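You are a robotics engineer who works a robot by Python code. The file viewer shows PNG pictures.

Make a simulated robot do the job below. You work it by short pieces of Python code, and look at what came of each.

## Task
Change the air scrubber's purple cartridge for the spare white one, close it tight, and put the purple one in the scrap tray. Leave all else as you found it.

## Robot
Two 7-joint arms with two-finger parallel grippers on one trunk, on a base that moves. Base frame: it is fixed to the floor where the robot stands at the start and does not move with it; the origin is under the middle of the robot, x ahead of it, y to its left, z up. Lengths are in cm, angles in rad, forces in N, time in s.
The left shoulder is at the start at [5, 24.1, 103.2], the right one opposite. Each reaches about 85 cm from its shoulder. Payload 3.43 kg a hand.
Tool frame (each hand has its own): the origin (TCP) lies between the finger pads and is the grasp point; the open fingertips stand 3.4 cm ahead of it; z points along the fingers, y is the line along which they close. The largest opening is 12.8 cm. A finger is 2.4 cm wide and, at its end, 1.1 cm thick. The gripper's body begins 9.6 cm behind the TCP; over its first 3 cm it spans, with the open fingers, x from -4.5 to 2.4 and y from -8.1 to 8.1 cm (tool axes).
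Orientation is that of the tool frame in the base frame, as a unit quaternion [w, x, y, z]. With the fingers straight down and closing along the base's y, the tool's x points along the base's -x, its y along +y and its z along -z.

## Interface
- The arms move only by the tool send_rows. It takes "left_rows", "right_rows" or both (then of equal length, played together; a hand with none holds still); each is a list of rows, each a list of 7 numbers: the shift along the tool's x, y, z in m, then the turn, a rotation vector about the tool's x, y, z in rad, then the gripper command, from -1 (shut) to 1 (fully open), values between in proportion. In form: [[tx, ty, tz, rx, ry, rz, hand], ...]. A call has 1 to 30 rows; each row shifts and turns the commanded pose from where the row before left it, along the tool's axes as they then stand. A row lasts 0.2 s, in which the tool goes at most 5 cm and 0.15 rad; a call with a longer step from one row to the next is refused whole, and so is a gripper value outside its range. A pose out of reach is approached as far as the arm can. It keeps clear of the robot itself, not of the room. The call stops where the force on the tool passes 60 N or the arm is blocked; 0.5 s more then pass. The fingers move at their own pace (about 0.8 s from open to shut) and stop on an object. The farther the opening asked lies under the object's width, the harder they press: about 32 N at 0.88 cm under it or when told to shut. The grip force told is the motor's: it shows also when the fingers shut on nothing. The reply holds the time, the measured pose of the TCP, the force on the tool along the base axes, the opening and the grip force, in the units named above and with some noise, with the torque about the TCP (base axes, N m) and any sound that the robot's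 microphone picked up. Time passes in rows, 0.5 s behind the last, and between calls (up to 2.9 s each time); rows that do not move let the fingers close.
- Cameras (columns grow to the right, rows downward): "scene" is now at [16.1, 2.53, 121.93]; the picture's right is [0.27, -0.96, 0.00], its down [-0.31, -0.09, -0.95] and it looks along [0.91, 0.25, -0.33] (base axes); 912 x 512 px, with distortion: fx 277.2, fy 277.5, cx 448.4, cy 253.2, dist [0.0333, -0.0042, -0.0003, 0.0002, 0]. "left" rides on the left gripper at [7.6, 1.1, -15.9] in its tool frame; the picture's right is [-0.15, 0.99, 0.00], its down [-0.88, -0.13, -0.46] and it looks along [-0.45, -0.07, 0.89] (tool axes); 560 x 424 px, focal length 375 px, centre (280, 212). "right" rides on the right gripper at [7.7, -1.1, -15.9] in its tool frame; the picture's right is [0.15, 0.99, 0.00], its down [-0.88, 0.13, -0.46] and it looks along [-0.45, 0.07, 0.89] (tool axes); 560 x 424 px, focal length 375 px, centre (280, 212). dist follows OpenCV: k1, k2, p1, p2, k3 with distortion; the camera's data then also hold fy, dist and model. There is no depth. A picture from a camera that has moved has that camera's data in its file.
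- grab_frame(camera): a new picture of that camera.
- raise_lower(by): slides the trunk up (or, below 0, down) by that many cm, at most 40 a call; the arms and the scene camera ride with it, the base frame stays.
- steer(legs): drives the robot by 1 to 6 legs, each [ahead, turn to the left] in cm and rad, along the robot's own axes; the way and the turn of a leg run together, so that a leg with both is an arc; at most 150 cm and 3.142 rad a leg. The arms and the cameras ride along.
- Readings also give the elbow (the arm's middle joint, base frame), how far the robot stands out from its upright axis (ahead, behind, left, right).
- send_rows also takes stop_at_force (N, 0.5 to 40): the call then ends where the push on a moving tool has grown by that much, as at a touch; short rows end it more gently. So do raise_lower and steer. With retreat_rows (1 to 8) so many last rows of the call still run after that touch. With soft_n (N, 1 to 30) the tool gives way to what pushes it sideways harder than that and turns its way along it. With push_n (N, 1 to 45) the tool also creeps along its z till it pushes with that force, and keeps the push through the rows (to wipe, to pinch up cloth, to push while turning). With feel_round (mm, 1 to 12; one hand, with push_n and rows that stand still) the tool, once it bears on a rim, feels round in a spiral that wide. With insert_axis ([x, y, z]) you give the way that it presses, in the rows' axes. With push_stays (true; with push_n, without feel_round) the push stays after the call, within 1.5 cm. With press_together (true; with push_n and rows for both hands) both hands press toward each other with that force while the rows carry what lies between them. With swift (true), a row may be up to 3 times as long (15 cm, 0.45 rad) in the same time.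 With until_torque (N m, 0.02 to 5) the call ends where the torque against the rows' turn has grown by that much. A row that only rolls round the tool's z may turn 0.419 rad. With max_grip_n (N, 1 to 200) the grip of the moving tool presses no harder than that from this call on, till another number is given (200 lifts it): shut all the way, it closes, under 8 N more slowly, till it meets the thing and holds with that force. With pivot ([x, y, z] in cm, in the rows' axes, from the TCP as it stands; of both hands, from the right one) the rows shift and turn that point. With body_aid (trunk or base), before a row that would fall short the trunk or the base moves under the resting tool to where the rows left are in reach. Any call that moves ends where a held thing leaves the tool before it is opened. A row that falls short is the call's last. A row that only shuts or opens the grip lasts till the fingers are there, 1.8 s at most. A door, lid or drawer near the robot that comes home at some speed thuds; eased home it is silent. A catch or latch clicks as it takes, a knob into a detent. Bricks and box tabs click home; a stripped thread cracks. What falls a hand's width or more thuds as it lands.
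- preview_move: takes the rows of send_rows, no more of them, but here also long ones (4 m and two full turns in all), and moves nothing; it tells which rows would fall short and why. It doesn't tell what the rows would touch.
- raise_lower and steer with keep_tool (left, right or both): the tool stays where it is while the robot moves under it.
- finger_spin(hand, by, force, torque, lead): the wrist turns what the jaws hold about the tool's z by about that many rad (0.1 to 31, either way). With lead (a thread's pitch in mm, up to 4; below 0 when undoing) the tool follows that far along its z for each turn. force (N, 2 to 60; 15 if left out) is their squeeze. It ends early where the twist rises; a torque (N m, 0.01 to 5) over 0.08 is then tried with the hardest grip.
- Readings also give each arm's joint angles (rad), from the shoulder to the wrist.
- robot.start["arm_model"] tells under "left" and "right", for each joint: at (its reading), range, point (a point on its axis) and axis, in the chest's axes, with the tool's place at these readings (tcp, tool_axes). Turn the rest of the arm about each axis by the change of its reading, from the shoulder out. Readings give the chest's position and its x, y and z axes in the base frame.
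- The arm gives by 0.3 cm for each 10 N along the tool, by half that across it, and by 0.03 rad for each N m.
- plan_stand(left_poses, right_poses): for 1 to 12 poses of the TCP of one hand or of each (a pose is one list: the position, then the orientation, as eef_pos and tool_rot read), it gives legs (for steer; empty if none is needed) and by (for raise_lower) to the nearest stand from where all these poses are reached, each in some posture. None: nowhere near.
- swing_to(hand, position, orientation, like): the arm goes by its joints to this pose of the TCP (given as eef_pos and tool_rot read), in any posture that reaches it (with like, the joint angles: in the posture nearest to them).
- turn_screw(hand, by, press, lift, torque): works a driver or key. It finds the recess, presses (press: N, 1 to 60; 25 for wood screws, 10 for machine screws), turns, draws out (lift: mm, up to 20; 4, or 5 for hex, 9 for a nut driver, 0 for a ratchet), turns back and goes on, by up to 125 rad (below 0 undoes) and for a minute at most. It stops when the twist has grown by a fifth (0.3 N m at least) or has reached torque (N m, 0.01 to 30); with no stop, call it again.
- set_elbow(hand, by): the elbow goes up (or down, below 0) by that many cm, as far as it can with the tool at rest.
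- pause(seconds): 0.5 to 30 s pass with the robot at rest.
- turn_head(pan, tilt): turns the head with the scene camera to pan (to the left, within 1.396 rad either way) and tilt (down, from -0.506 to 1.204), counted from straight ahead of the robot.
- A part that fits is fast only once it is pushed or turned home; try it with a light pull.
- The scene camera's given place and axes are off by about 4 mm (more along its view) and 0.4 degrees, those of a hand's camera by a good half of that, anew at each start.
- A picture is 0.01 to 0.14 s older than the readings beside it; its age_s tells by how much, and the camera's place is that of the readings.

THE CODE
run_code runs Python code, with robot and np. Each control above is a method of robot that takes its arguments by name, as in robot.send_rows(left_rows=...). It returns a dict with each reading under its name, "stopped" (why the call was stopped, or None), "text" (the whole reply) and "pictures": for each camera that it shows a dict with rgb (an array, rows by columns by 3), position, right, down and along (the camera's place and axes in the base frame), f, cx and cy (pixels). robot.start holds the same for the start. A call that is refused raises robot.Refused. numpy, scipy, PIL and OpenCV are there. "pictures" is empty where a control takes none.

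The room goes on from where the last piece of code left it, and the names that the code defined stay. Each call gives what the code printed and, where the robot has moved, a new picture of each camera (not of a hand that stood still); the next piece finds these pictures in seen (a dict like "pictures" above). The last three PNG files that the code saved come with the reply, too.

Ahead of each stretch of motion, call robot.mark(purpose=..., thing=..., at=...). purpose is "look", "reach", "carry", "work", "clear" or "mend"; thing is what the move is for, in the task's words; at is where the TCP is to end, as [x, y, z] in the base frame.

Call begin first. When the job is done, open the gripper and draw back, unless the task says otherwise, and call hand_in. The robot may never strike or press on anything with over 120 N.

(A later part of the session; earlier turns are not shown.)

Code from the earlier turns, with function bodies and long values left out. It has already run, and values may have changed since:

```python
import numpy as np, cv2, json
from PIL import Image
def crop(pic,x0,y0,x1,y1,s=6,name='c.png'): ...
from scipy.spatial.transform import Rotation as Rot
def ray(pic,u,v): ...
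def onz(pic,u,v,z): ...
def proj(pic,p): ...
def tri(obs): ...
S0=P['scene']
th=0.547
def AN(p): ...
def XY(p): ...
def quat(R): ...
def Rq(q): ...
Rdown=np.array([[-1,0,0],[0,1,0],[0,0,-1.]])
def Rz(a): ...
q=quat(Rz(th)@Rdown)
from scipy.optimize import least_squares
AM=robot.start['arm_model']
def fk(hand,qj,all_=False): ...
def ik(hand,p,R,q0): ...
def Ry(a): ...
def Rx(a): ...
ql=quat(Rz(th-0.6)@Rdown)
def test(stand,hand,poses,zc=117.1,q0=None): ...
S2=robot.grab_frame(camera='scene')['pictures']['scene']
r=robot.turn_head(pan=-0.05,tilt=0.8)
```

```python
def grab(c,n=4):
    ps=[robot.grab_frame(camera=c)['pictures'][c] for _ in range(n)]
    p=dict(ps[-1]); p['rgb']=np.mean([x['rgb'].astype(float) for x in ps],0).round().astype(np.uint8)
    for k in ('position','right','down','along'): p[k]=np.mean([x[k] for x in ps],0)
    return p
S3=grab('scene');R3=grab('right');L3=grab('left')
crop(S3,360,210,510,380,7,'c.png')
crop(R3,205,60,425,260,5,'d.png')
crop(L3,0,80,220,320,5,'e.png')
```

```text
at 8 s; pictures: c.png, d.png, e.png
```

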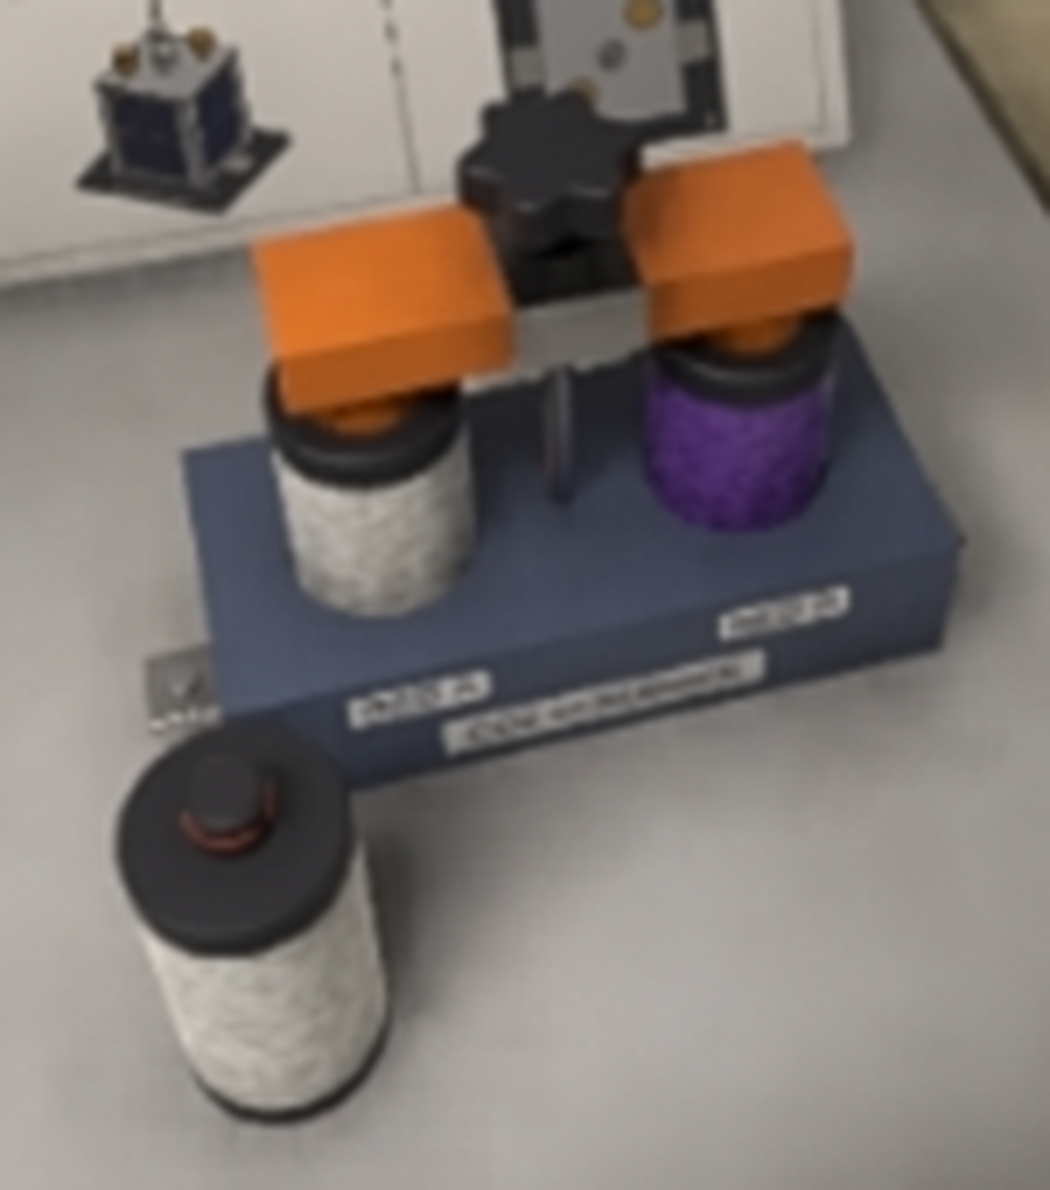

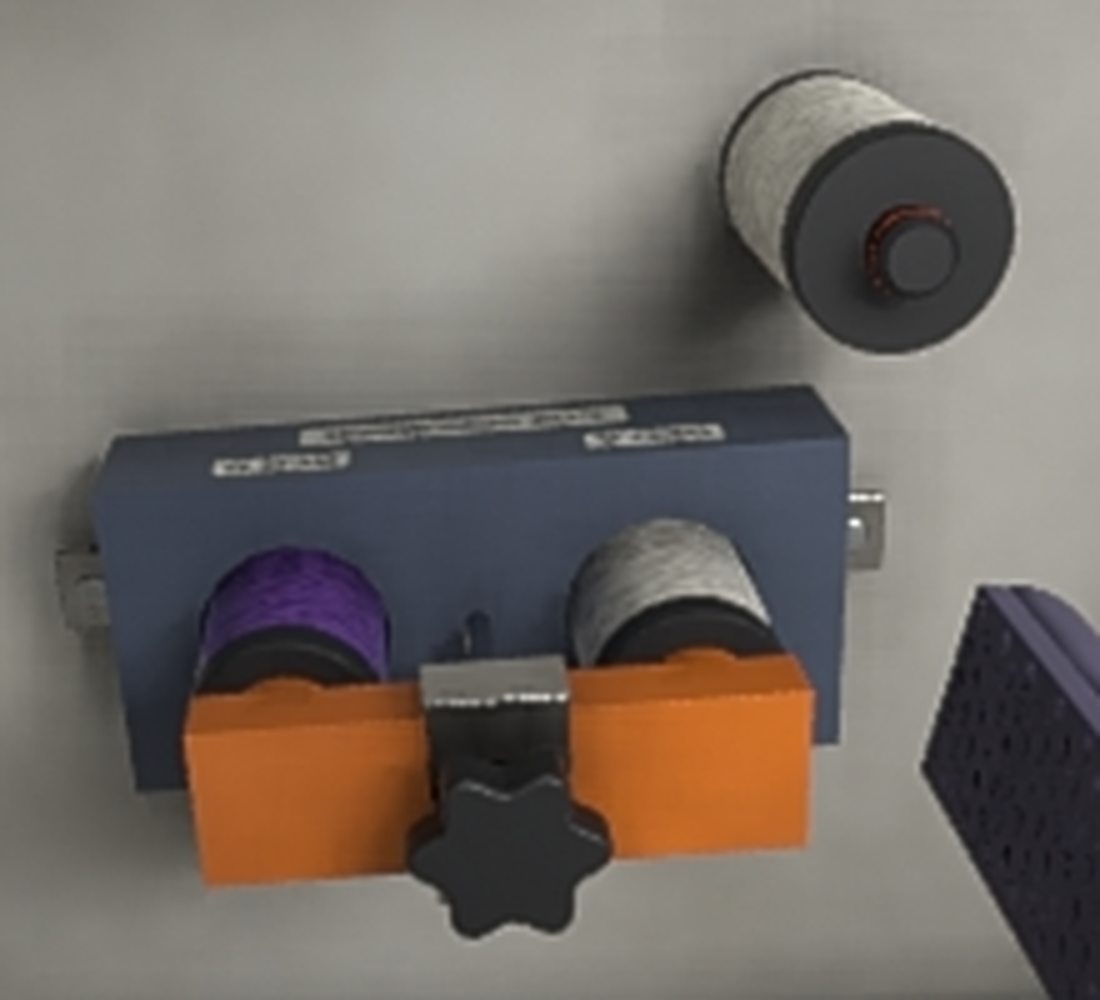

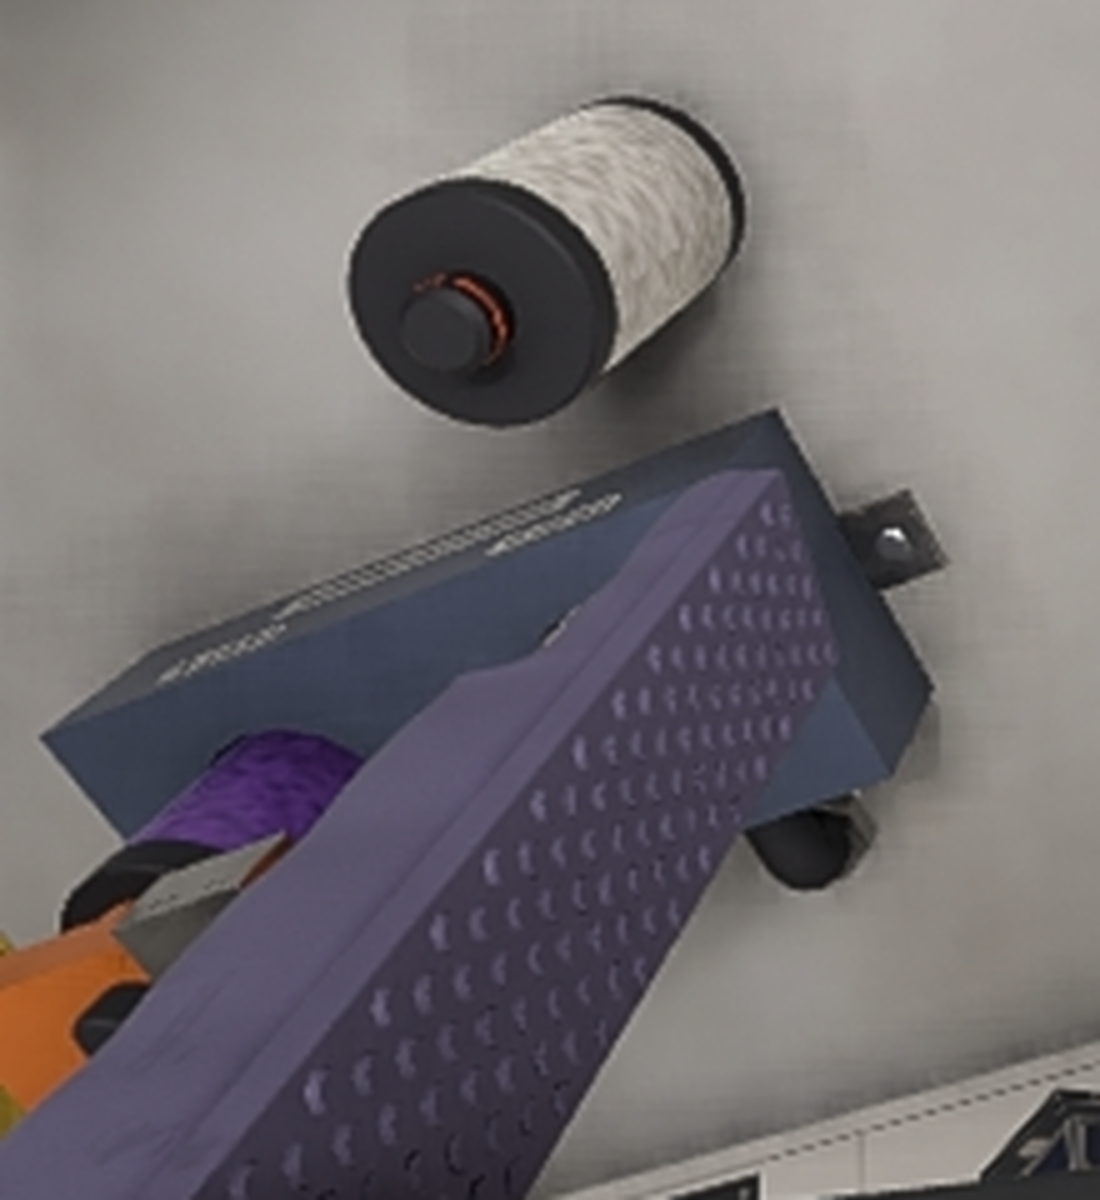

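```python
cr=lambda x,y:(R3,205+x/5,60+y/5)
cs=lambda x,y:(S3,360+x/7,210+y/7)
cl=lambda x,y:(L3,x/5,80+y/5)
pts={'knob':[cr(510,856),cs(550,148)],
'yFR':[cr(186,733),cs(853,238)],'yFL':[cr(813,688),cs(279,360)],'yBR':[cr(207,886),cs(802,141)],'yBL':[cr(807,846),cs(254,240)],
'bFR':[cr(95,497),cs(962,541),cl(40,737)],'bBL':[cr(838,743),cs(183,453),cl(890,773)],'bFL':[cr(850,437),cs(225,715)],
'b0FR':[cr(114,438),cs(941,648)],'b0FL':[cr(810,385),cl(775,408)],
'spig':[cr(920,259),cs(224,785),cl(444,329)],
'spigRL':[cr(920,259),cl(444,329)],'bFR_RL':[cr(95,497),cl(40,737)],'bBL_RL':[cr(838,743),cl(890,773)]}
for k,o in pts.items():
    p,e=tri(o); print(k,p,AN(p),e)
print(S3['position'],R3['position'],L3['position'])
crop(S2,450,380,610,512,7,'c.png')
crop(S0,390,210,475,300,12,'d.png')
```

```text
knob [ 97.41  31.59 102.41] [ 99.63 -23.69 102.41] [array([-1.7, -0.9]), array([-1.2, -0.5])]
yFR [99.28 24.59 99.62] [ 97.59 -30.64  99.62] [array([-1. , -0.5]), array([-0.7, -0.2])]
yFL [91.93 36.39 99.58] [ 97.45 -16.73  99.58] [array([-2. , -1.1]), array([-1.5, -0.6])]
yBR [102.97  26.68  99.14] [101.83 -30.77  99.14] [array([-1.6, -0.9]), array([-1.1, -0.4])]
yBL [95.39 38.49 99.58] [101.49 -16.74  99.58] [array([-1.9, -1.1]), array([-1.4, -0.6])]
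bFR [98.53 20.67 90.06] [ 94.91 -33.59  90.06] [array([-0.8, -2. ]), array([-0.7,  0.1]), array([0.4, 1.9])]
bBL [95.83 42.24 89.8 ] [103.81 -13.77  89.8 ] [array([-1.3, -1.7]), array([-1.2, -0.1]), array([0.1, 1.5])]
bFL [88.26 37.53 90.04] [ 94.9  -13.85  90.04] [array([-1.5, -0.8]), array([-1.2, -0.4])]
b0FR [98.88 20.64 84.66] [ 95.18 -33.8   84.66] [array([-0.8, -0.4]), array([-0.6, -0.2])]
b0FL [88.12 37.69 85.04] [ 94.87 -13.65  85.04] [array([ 0.2, -1.3]), array([0.4, 1.4])]
spig [83.14 34.32 96.28] [ 88.85 -13.93  96.28] [array([-1.2, -1.9]), array([-1.6,  0.8]), array([0. , 2.9])]
spigRL [83.03 34.43 96.34] [ 88.82 -13.78  96.34] [array([ 0.4, -2.2]), array([0.8, 2.3])]
bFR_RL [98.45 20.78 90.16] [ 94.89 -33.46  90.16] [array([ 0.1, -1.9]), array([0.6, 1.9])]
bBL_RL [95.69 42.32 90.04] [103.74 -13.62  90.04] [array([ 0.1, -1.5]), array([0.4, 1.6])]
[ 65.56  20.67 131.74] [ 80.74  19.99 137.37] [ 68.62  50.88 132.1 ]
at 8 s; pictures: c.png, d.png
```

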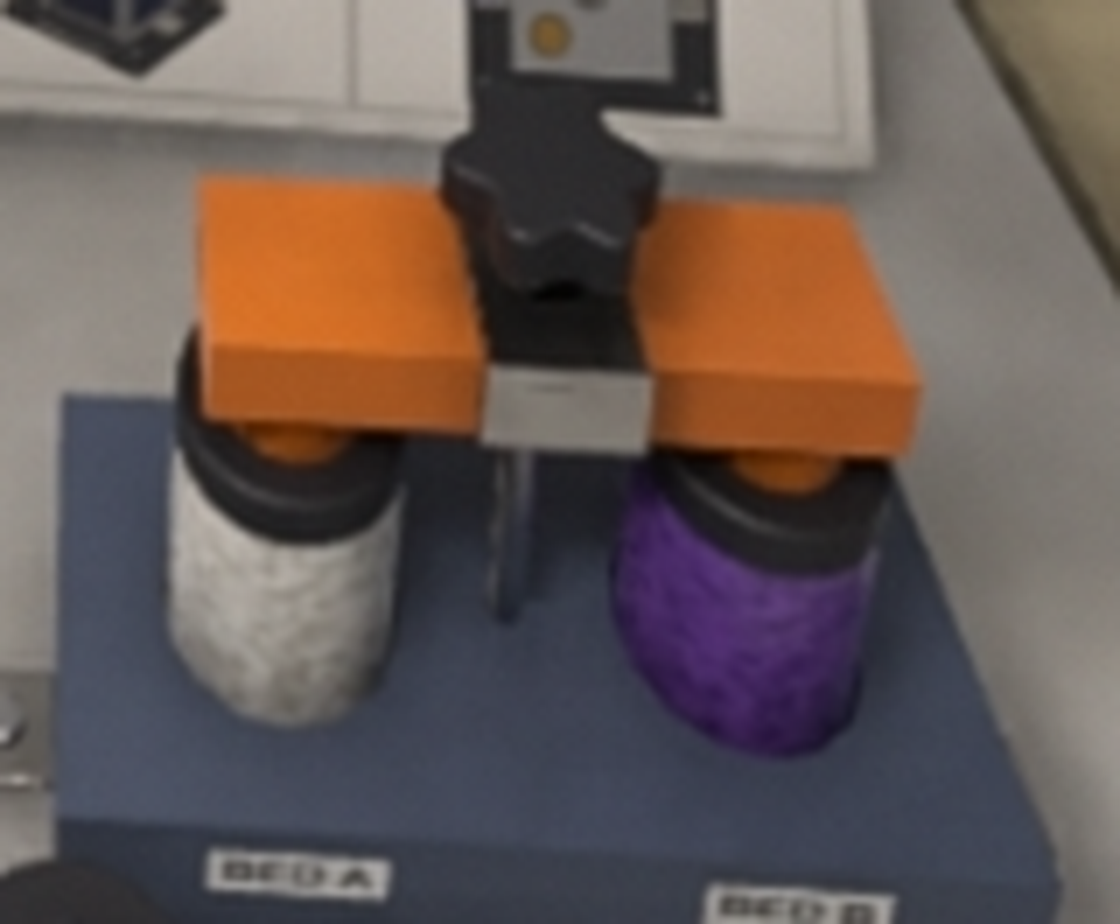

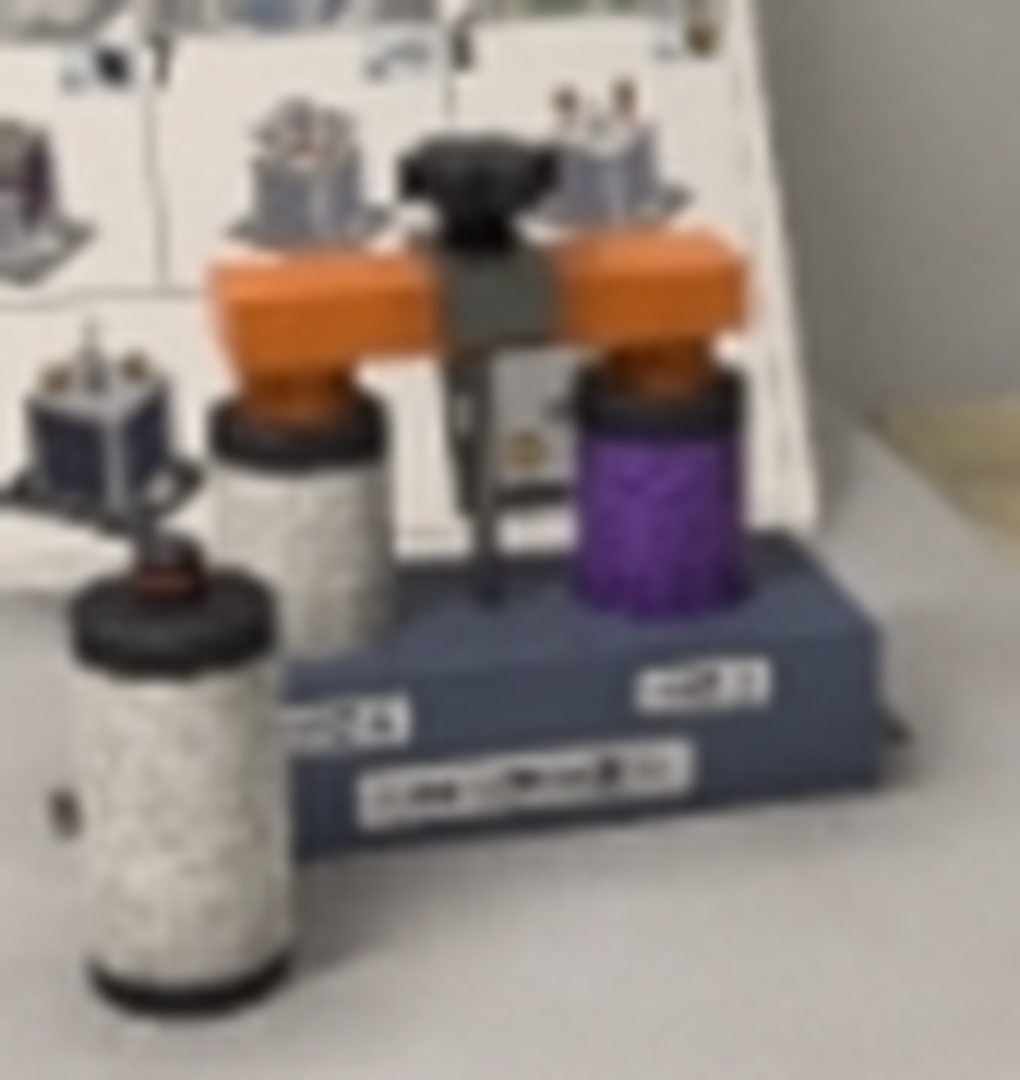

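```python
from scipy.spatial.transform import Slerp
ST=dict(r)
def upd(r):
    for k,v in r.items():
        if k not in('pictures','text'): ST[k]=v
    return r
def pose(h): return np.array(ST[h+'_eef_pos'],float),Rq(ST[h+'_tool_rot'])
def G(w): return float(np.clip(w/6.4-1,-1,1))
def TR(yaw,tilt=0): return Rz(th+yaw)@Ry(-tilt)@Rdown
GC={'left':1.0,'right':1.0}
def mkrows(h,wps,vmax=4.0,wmax=0.14,blend=3.0,start=None,nmin=2):
    # wps: list of (pos in base frame, R or None, grip or None); rounded corners, eased ends
    p0,R0=start if start is not None else pose(h)
    Ps=[p0];Rs=[R0];Gs=[GC[h]]
    for p,R,g in wps:
        Ps.append(np.array(p,float));Rs.append(Rs[-1] if R is None else R);Gs.append(Gs[-1] if g is None else g)
    s=[0]
    for i in range(1,len(Ps)):
        s.append(s[-1]+max(np.linalg.norm(Ps[i]-Ps[i-1])/vmax,Rot.from_matrix(Rs[i-1].T@Rs[i]).magnitude()/wmax,1e-3))
    s=np.array(s);T=s[-1];Ps=np.array(Ps);sl=Slerp(s,Rot.from_matrix(Rs))
    n=max(nmin,int(np.ceil(T+1.2)))
    w=np.ones(n); w[0]=0.5; w[-1]=0.4
    if n>3:w[-2]=0.9
    ss=np.cumsum(w)/w.sum()*T
    rows=[];pp,RR=p0,R0;path=[]
    for x in ss:
        b=max(0,min(blend/vmax,x,T-x)); xs=np.clip(np.linspace(x-b,x+b,9),0,T)
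        p=np.array([np.interp(xs,s,Ps[:,k]).mean() for k in range(3)]); R=sl(xs).mean().as_matrix()
        g=float(np.interp(x,s,Gs))
        rows.append([*(RR.T@(p-pp)/100),*Rot.from_matrix(RR.T@R).as_rotvec(),g]);pp,RR=p,R;path.append(p)
    return [[float(v) for v in r_] for r_ in rows]
def show(r,h):
    p,R=pose(h); Rr=Rz(-th)@R@Rdown.T
    print('t',r.get('t'),'stop:',r['stopped'],'| AN',AN(p),'ypr',np.round(Rot.from_matrix(Rr).as_euler('ZYX'),3).tolist(),'F',r[h+'_wrist_force'],'M',r[h+'_moment'],'w',r[h+'_grip_width'],'gf',r[h+'_grasp_force'],'q',r[h+'_joint angles'])
    known=('t:','left_','right_','trunk travel','robot x','stands out','chest ','head pan')
    for l in r['text'].split('\n'):
        if not l.startswith(known) or 'mean' in l: print('   >',l)
def send(h,rows,**kw):
    r=upd(robot.send_rows(**{h+'_rows':rows},**kw)); GC[h]=rows[-1][6]; show(r,h); return r
def go(h,wps,vmax=4.0,wmax=0.14,blend=3.0,nmin=2,**kw):
    return send(h,mkrows(h,wps,vmax,wmax,blend,nmin=nmin),**kw)
K=np.array([99.45,-23.65])
tgt=XY([*K,109])
rows=mkrows('right',[(tgt,TR(-np.pi/2),G(6.5))])
print(len(rows),robot.preview_move(right_rows=rows)['text'])
robot.mark(purpose="reach",thing="scrubber's clamp knob",at=list(XY([*K,103.7])))
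r=send('right',rows)
R4=grab('right');S4=grab('scene')
crop(R4,140,100,420,320,4,'c.png');crop(S4,370,130,510,330,6,'d.png')
```

```text
11 every row is in reach
t 10.2 stop: None | AN [ 99.4  -23.49 109.01] ypr [-1.578, -0.003, 0.002] F [0.0, -0.4, 0.2] M [-0.02, 0.0, -0.01] w 6.51 gf 0.0 q [2.054, 0.108, -1.791, 1.229, -1.07, 1.592, -0.714]
   > right joints allow a turn about the tool's z of: [4.014, -2.269]
at 10 s; pictures: scene, right, c.png, d.png
```

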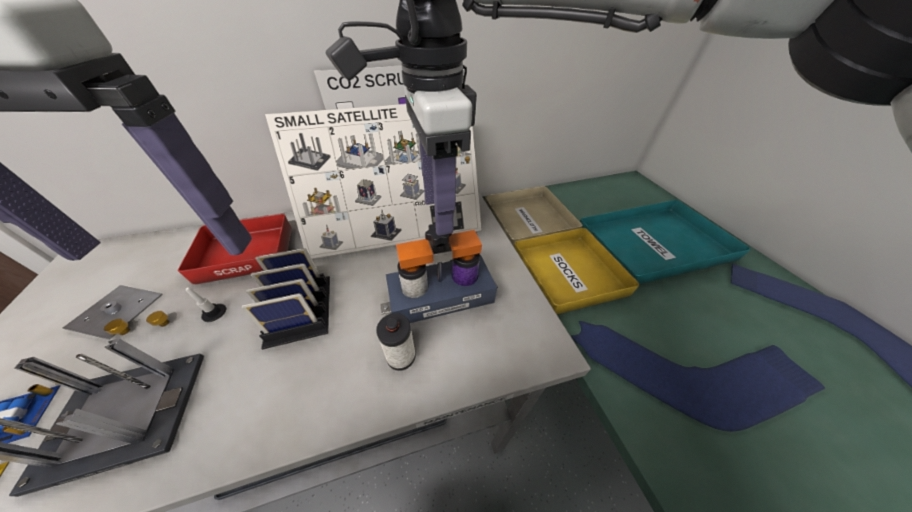

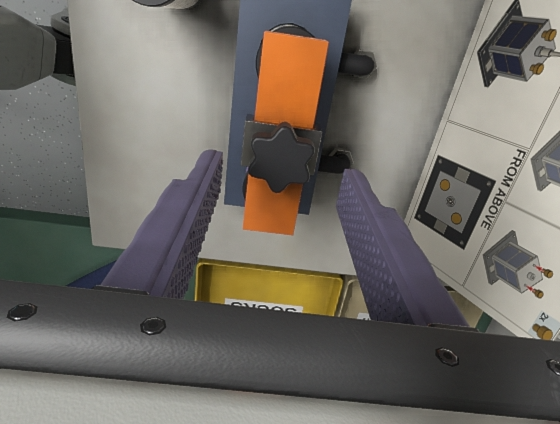

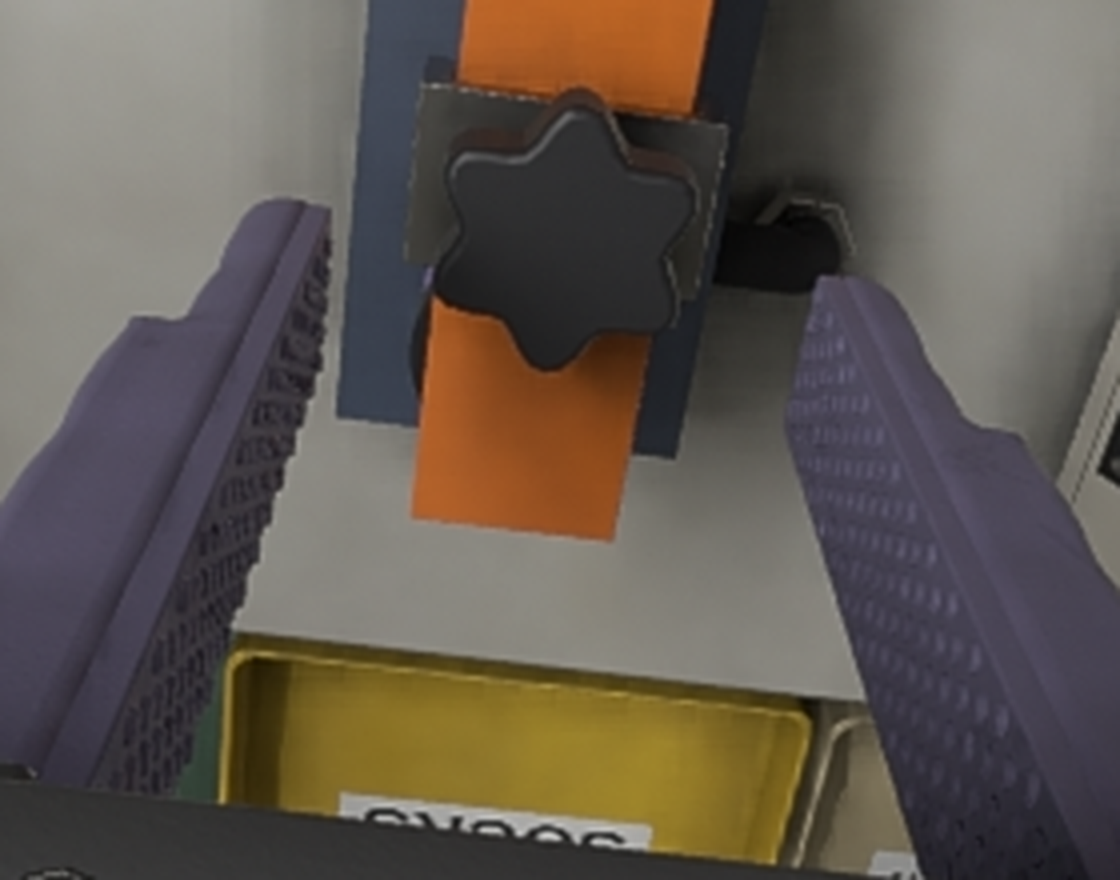

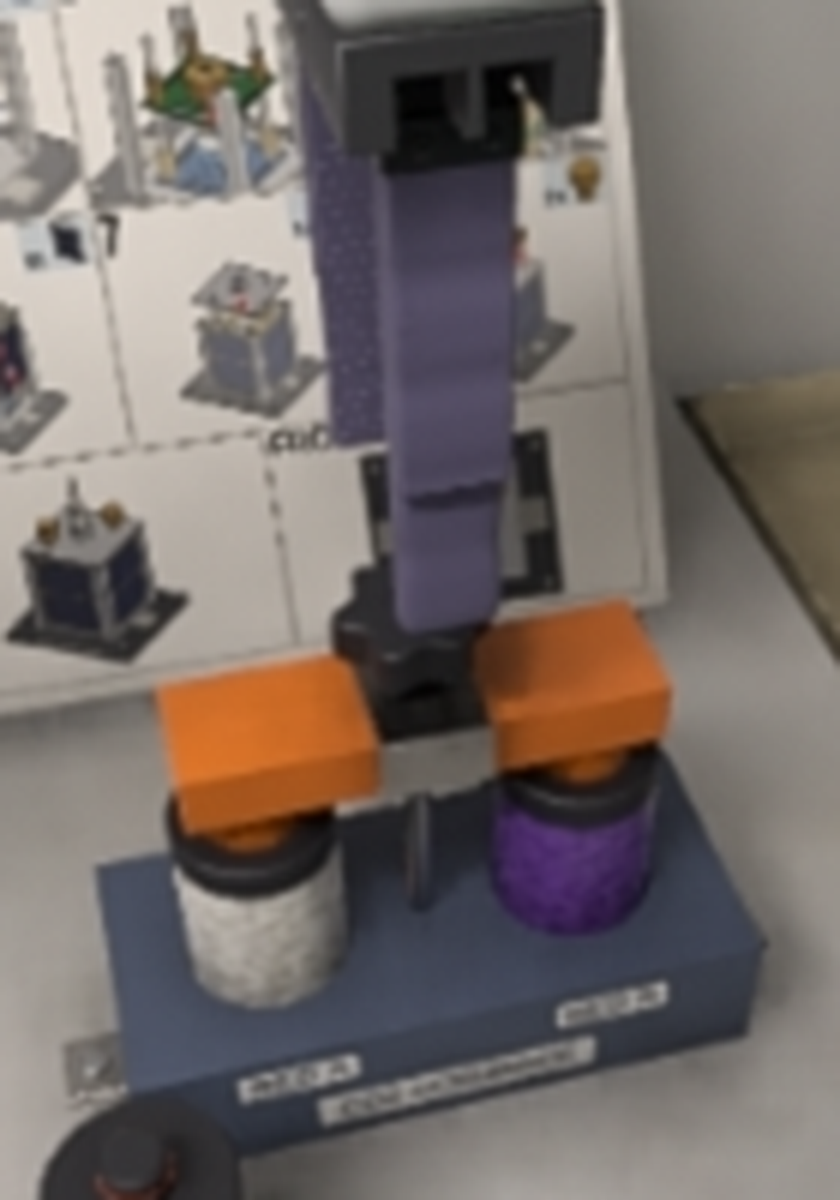

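```python
crop(R4,220,10,380,130,7,'c.png')
c4=lambda x,y:(R4,140+x/4,100+y/4)
for p_,c_ in((R3,'right'),(R4,'right'),(S3,'scene'),(S4,'scene'),(L3,'left')): p_['cam']=c_
OBS={'knob':[cr(510,856),cs(550,148),c4(563,243)],
'yFR':[cr(186,733),cs(853,238),c4(412,517)],'yFL':[cr(813,688),cs(279,360),(R4,264.3,31.3)],'yBR':[cr(207,886),cs(802,141),c4(614,541)],'yBL':[cr(807,846),cs(254,240),(R4,329,40.5)],
'bFR':[cr(95,497),cs(962,541),cl(40,737),c4(336,417)],'bBL':[cr(838,743),cs(183,453),cl(890,773)],'bFL':[cr(850,437),cs(225,715)],'bBR':[cr(136,792),c4(676,459)],
'b0FR':[cr(114,438),cs(941,648)],'b0FL':[cr(810,385),cl(775,408)],
'spig':[cr(920,259),cs(224,785),cl(444,329)]}
CAL={c:np.zeros(6) for c in('right','left','scene')}
def fix(pic,cal=None,extra=None):
    x=(CAL if cal is None else cal)[pic['cam']]
    M=np.stack([pic['right'],pic['down'],pic['along']],1); M2=M@Rot.from_rotvec(x[3:]).as_matrix()
    p=dict(pic);p['position']=pic['position']+M@x[:3]+(0 if extra is None else extra);p['right'],p['down'],p['along']=M2.T
    return p
def BA(OBS,verbose=True):
    names=list(OBS);cams=list(CAL)
    X0=np.concatenate([np.zeros(18)]+[tri(OBS[k])[0] for k in names])
    sg={'right':[.2]*3+[.003]*3,'left':[.2]*3+[.003]*3,'scene':[.35,.35,.5]+[.006]*3}
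    def f(X):
        cal={c:X[6*i:6*i+6] for i,c in enumerate(cams)};res=[cal[c]/sg[c] for c in cams];cache={}
        for j,k in enumerate(names):
            for pic,u,v in OBS[k]:
                if id(pic) not in cache: cache[id(pic)]=fix(pic,cal)
                res.append((proj(cache[id(pic)],X[18+3*j:21+3*j])-[u,v])/0.6)
        return np.concatenate(res)
    s=least_squares(f,X0,x_scale='jac');cov=np.linalg.inv(s.jac.T@s.jac)
    for i,c in enumerate(cams):CAL[c]=s.x[6*i:6*i+6];print(c,CAL[c][:3],np.degrees(CAL[c][3:]))
    out={k:s.x[18+3*j:21+3*j] for j,k in enumerate(names)}
    if verbose:
        for j,k in enumerate(names):print(k,AN(out[k]),np.sqrt(np.diag(cov))[18+3*j:21+3*j])
    print('rms px',0.6*np.sqrt(np.mean(s.fun[18:]**2)));return out
PT=BA(OBS)
p,R=pose('right')
for u,v in[(331,208),(818,277)]:
    for pic in (R4,fix(R4)):
        print(R.T@(onz(pic,140+u/4,100+v/4,p[2]-3.4)-p))
print([AN(onz(fix(R4),140+u/4,100+v/4,102.3)) for u,v in[(580,104),(548,371)]])
print([AN(onz(fix(R4),140+u/4,100+v/4,99.5)) for u,v in[(422,86),(728,126),(404,262),(696,300)]])
```

```text
right [ 0.02 -0.03  0.11] [0.03 0.09 0.02]
left [0.06 0.25 0.07] [-0.1   0.05 -0.09]
scene [-0.23 -0.06 -0.44] [ 0.17 -0.2  -0.03]
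knob [ 99.46 -23.46 102.82] [0.06 0.06 0.24]
yFR [ 97.52 -30.39  99.92] [0.06 0.06 0.24]
yFL [ 97.46 -16.49  99.76] [0.07 0.08 0.26]
yBR [101.49 -30.42  99.81] [0.08 0.06 0.25]
yBL [101.46 -16.45  99.78] [0.07 0.1  0.28]
bFR [ 95.03 -33.35  90.3 ] [0.07 0.08 0.29]
bBL [103.86 -13.56  90.13] [0.13 0.11 0.32]
bFL [ 94.97 -13.59  90.1 ] [0.15 0.18 0.49]
bBR [103.99 -33.46  90.03] [0.12 0.08 0.37]
b0FR [ 95.08 -33.47  85.16] [0.25 0.1  0.61]
b0FL [ 95.01 -13.61  85.18] [0.11 0.1  0.36]
spig [ 88.98 -13.76  96.45] [0.1  0.08 0.25]
rms px 0.17767895428897984
[ 0.98 -3.33  3.39]
[ 1.02 -3.26  3.39]
[1.   3.43 3.4 ]
[1.04 3.46 3.4 ]
[array([ 99.43, -21.41, 102.3 ]), array([ 99.57, -25.9 , 102.3 ])]
[array([ 96.86, -22.19,  99.5 ]), array([102.17, -22.12,  99.5 ]), array([ 96.86, -25.39,  99.5 ]), array([102.21, -25.37,  99.5 ])]
at 10 s; pictures: c.png
```

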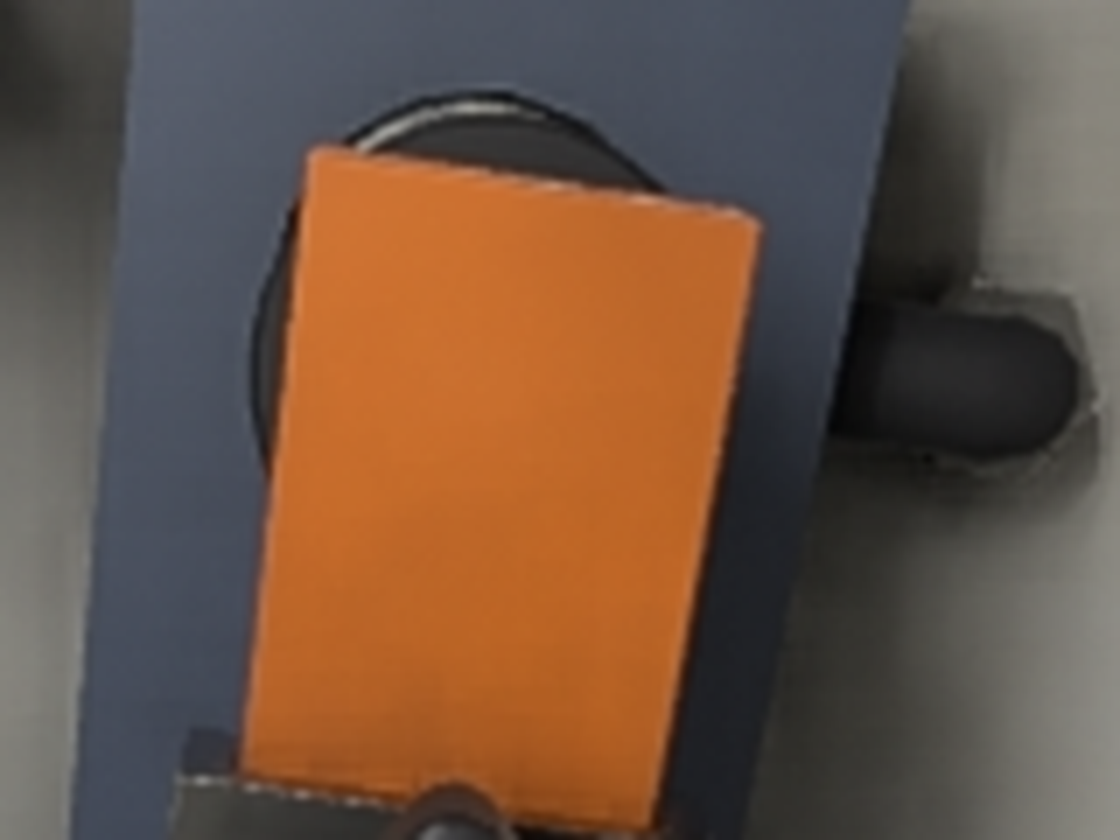

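```python
K=np.array([99.47,-23.46])
r=go('right',[(XY([*K,104.0]),TR(-np.pi/2+0.03),G(5.2))],vmax=2.5)
R5=grab('right');R5['cam']='right'
r=send('right',[[0,0,0,0,0,0,-1]],max_grip_n=25)
R6=grab('right');R6['cam']='right';S6=grab('scene');S6['cam']='scene'
crop(R6,180,120,380,280,5,'c.png');crop(S6,390,180,500,300,8,'d.png')
```

```text
t 11.5 stop: None | AN [ 99.51 -23.6  104.05] ypr [-1.534, -0.001, 0.003] F [0.4, 0.3, -0.2] M [0.04, 0.0, 0.01] w 5.18 gf 0.0 q [1.977, 0.134, -1.824, 1.311, -1.133, 1.497, -0.717]
   > right joints allow a turn about the tool's z of: [4.014, -2.269]
t 12.6 stop: None | AN [ 99.45 -23.6  104.04] ypr [-1.537, 0.001, -0.007] F [-1.3, -2.8, 0.3] M [-0.09, 0.11, -0.05] w 3.94 gf 23.6 q [1.976, 0.129, -1.824, 1.302, -1.129, 1.504, -0.721]
   > left_mean force: [0.1, -0.12, -0.05]
   > right_mean force: [-0.44, -0.72, 0.03]
   > right joints allow a turn about the tool's z of: [4.014, -2.269]
at 13 s; pictures: scene, right, c.png, d.png
```

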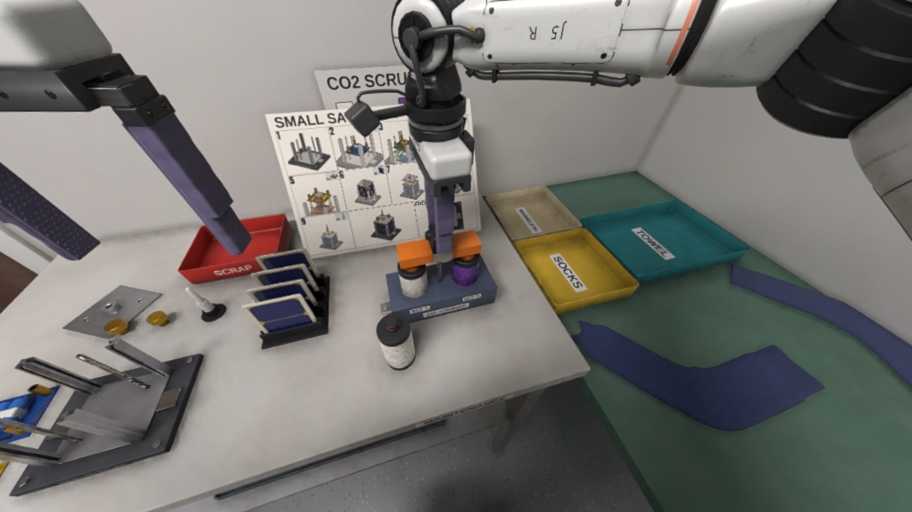

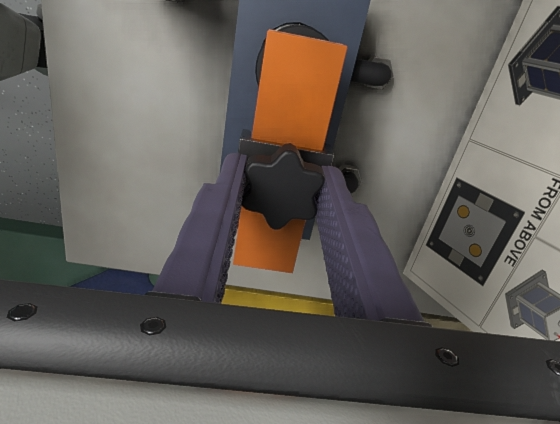

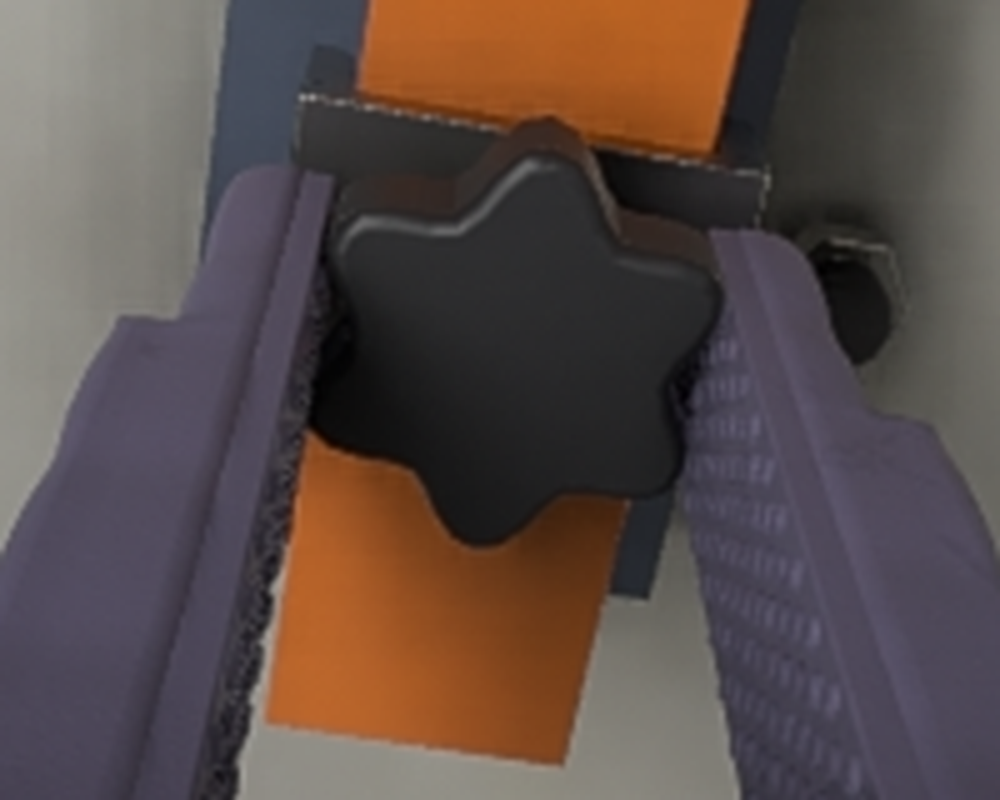

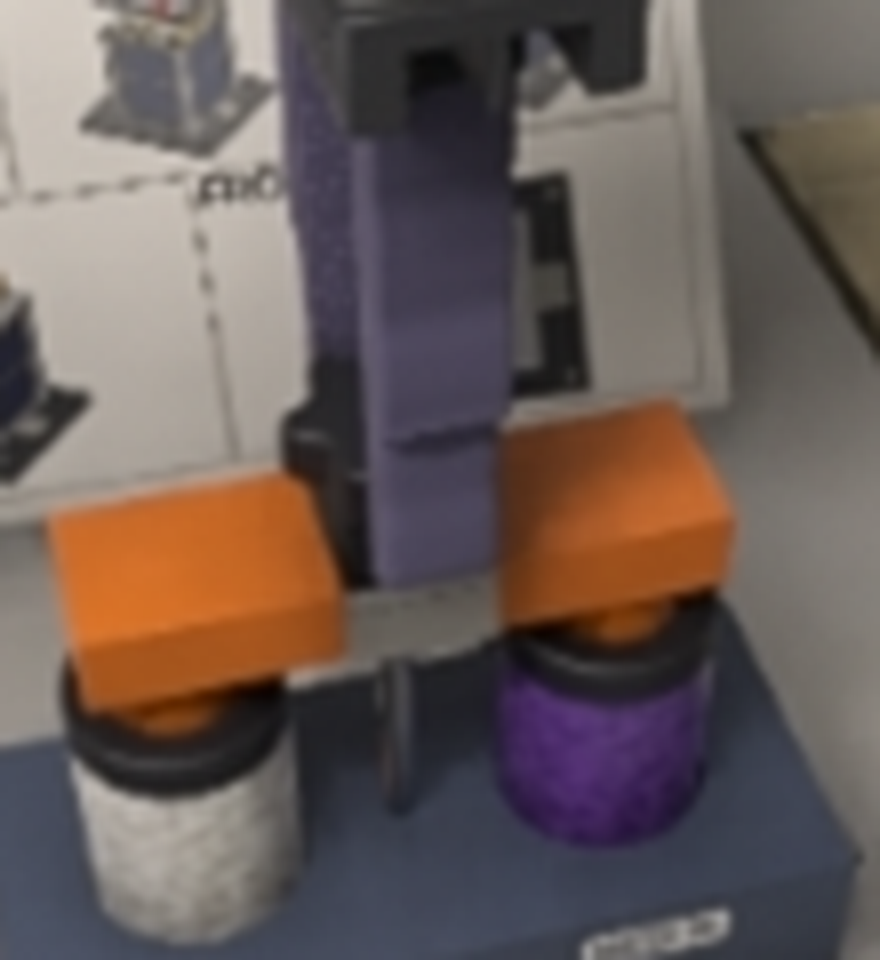

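```python
robot.mark(purpose="work",thing="scrubber's clamp knob (undo)",at=list(XY([*K,104.2])))
r=send('right',[[0.0006,0,0,0,0,-0.06,-1],[0.0006,0,0,0,0,-0.09,-1]],max_grip_n=200,until_torque=2.0)
print(r['text'])
```

```text
t 13.3 stop: None | AN [ 99.49 -23.6  104.04] ypr [-1.392, 0.0, -0.004] F [1.1, -2.8, 1.4] M [-0.17, -0.06, -0.04] w 3.93 gf 31.8 q [1.963, 0.133, -1.805, 1.302, -1.147, 1.517, -0.86]
   > right joints allow a turn about the tool's z of: [4.189, -2.094]
t: 13.3
left_eef_pos: [76.11, 52.24, 116.25]
left_tool_rot: [0.0, -0.163, 0.987, 0.0]
left_wrist_force: [0.5, -0.1, -0.1]
left_moment: [0.02, 0.03, -0.01]
left_grip_width: 12.8
left_grasp_force: 0.2
left_joint angles: [-0.33, 2.3, 0.799, 1.927, -0.81, 1.613, -2.354]
left_elbow: [48.78, 64.33, 137.19]
right_eef_pos: [97.25, 31.59, 104.04]
right_tool_rot: [-0.001, 0.41, 0.912, -0.002]
right_wrist_force: [1.1, -2.8, 1.4]
right_moment: [-0.17, -0.06, -0.04]
right_grip_width: 3.93
right_grasp_force: 31.8
right_joint angles: [1.963, 0.133, -1.805, 1.302, -1.147, 1.517, -0.86]
right_elbow: [91.34, 2.24, 128.47]
right joints allow a turn about the tool's z of: [4.189, -2.094]
trunk travel left (down, up): [-34.3, 5.8]
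robot x, y, heading: [51.34, 16.15, 0.325]
stands out: [55.6, 28.0, 53.6, 32.9]
chest position: [51.13, 16.14, 117.11]
chest axes: [[0.9473, 0.3202, 0.0], [-0.3202, 0.9473, 0.0003], [0.0001, -0.0003, 1.0]]
head pan, tilt: [-0.049, 0.798]
at 13 s; pictures: scene, right
```

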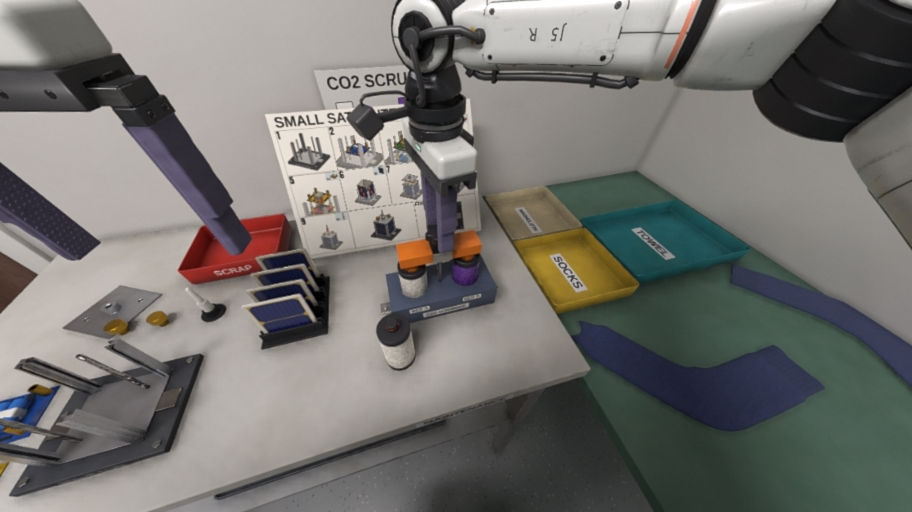

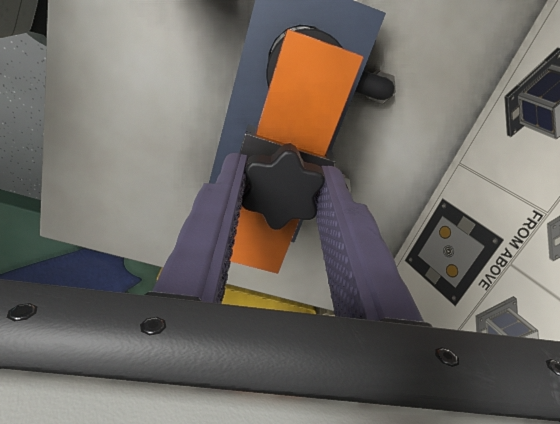

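```python
r=upd(robot.finger_spin(hand='right',by=-6.28,force=15,torque=1.0,lead=-1.5));show(r,'right')
def g2(c):
    p=grab(c);p['cam']=c;return p
R7=g2('right');S7=g2('scene')
crop(R7,180,120,380,280,5,'c.png');crop(S7,390,180,500,300,8,'d.png')
```

```text
t 31.5 stop: None | AN [ 99.45 -23.47 104.41] ypr [-1.374, -0.008, -0.008] F [0.4, -0.6, -0.3] M [0.04, 0.05, 0.0] w 6.01 gf 0.0 q [1.824, 0.141, -1.587, 1.293, -1.335, 1.667, -0.827]
   > left_mean force: [-0.01, -0.01, 0.11]
   > right_mean force: [-0.33, 0.0, -2.75]
   > fingers rolled: -6.283
   > strokes: 4
at 32 s; pictures: scene, right, c.png, d.png
```

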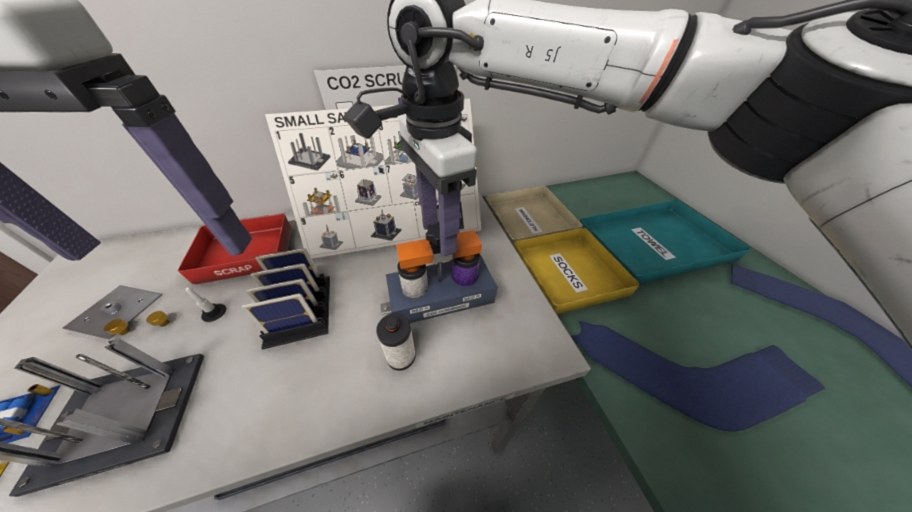

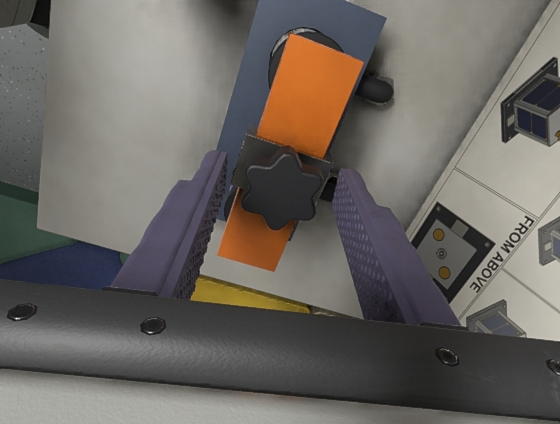

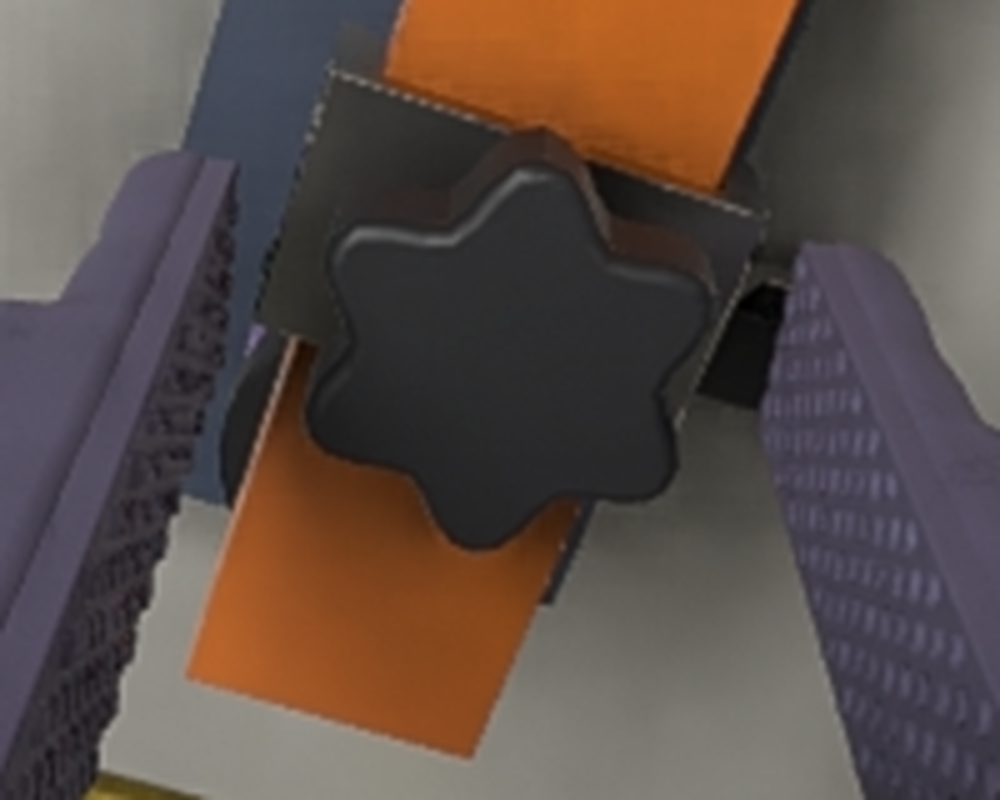

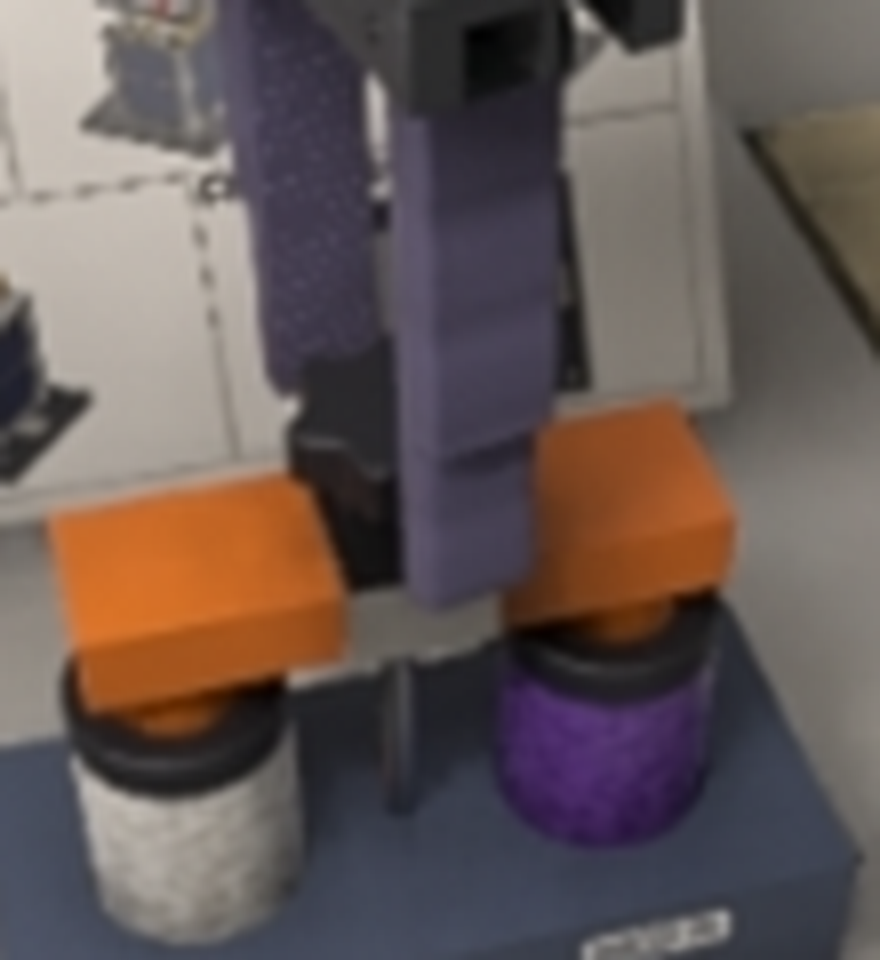

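```python
# knob centre against the steel block's corners, tight and after one turn
for pic,kc,ys in((R6,(515,362),[(266,722),(566,766),(300,96),(770,174)]),(R7,(510,368),[(187,677),(473,759),(333,67),(768,215)])):
    f=fix(pic);Y=np.array([AN(onz(f,180+u/5,120+v/5,99.8)) for u,v in ys]);k=AN(onz(f,180+kc[0]/5,120+kc[1]/5,102.7))
    print(Y,k)
print(robot.preview_move(right_rows=[[0,0,0,0,0,3.14/8,G(5.2)]]*8+[[0,0,0,0,0,-5.2/13,G(5.2)]]*13)['text'])
```

```text
[[ 97.56 -30.67  99.8 ]
 [101.56 -30.64  99.8 ]
 [ 96.88 -22.27  99.8 ]
 [102.21 -22.2   99.8 ]] [ 99.57 -23.72 102.7 ]
[[ 97.44 -30.59  99.8 ]
 [101.4  -30.56  99.8 ]
 [ 96.82 -22.18  99.8 ]
 [102.05 -22.14  99.8 ]] [ 99.47 -23.71 102.7 ]
every row is in reach
at 32 s; pictures: scene
```

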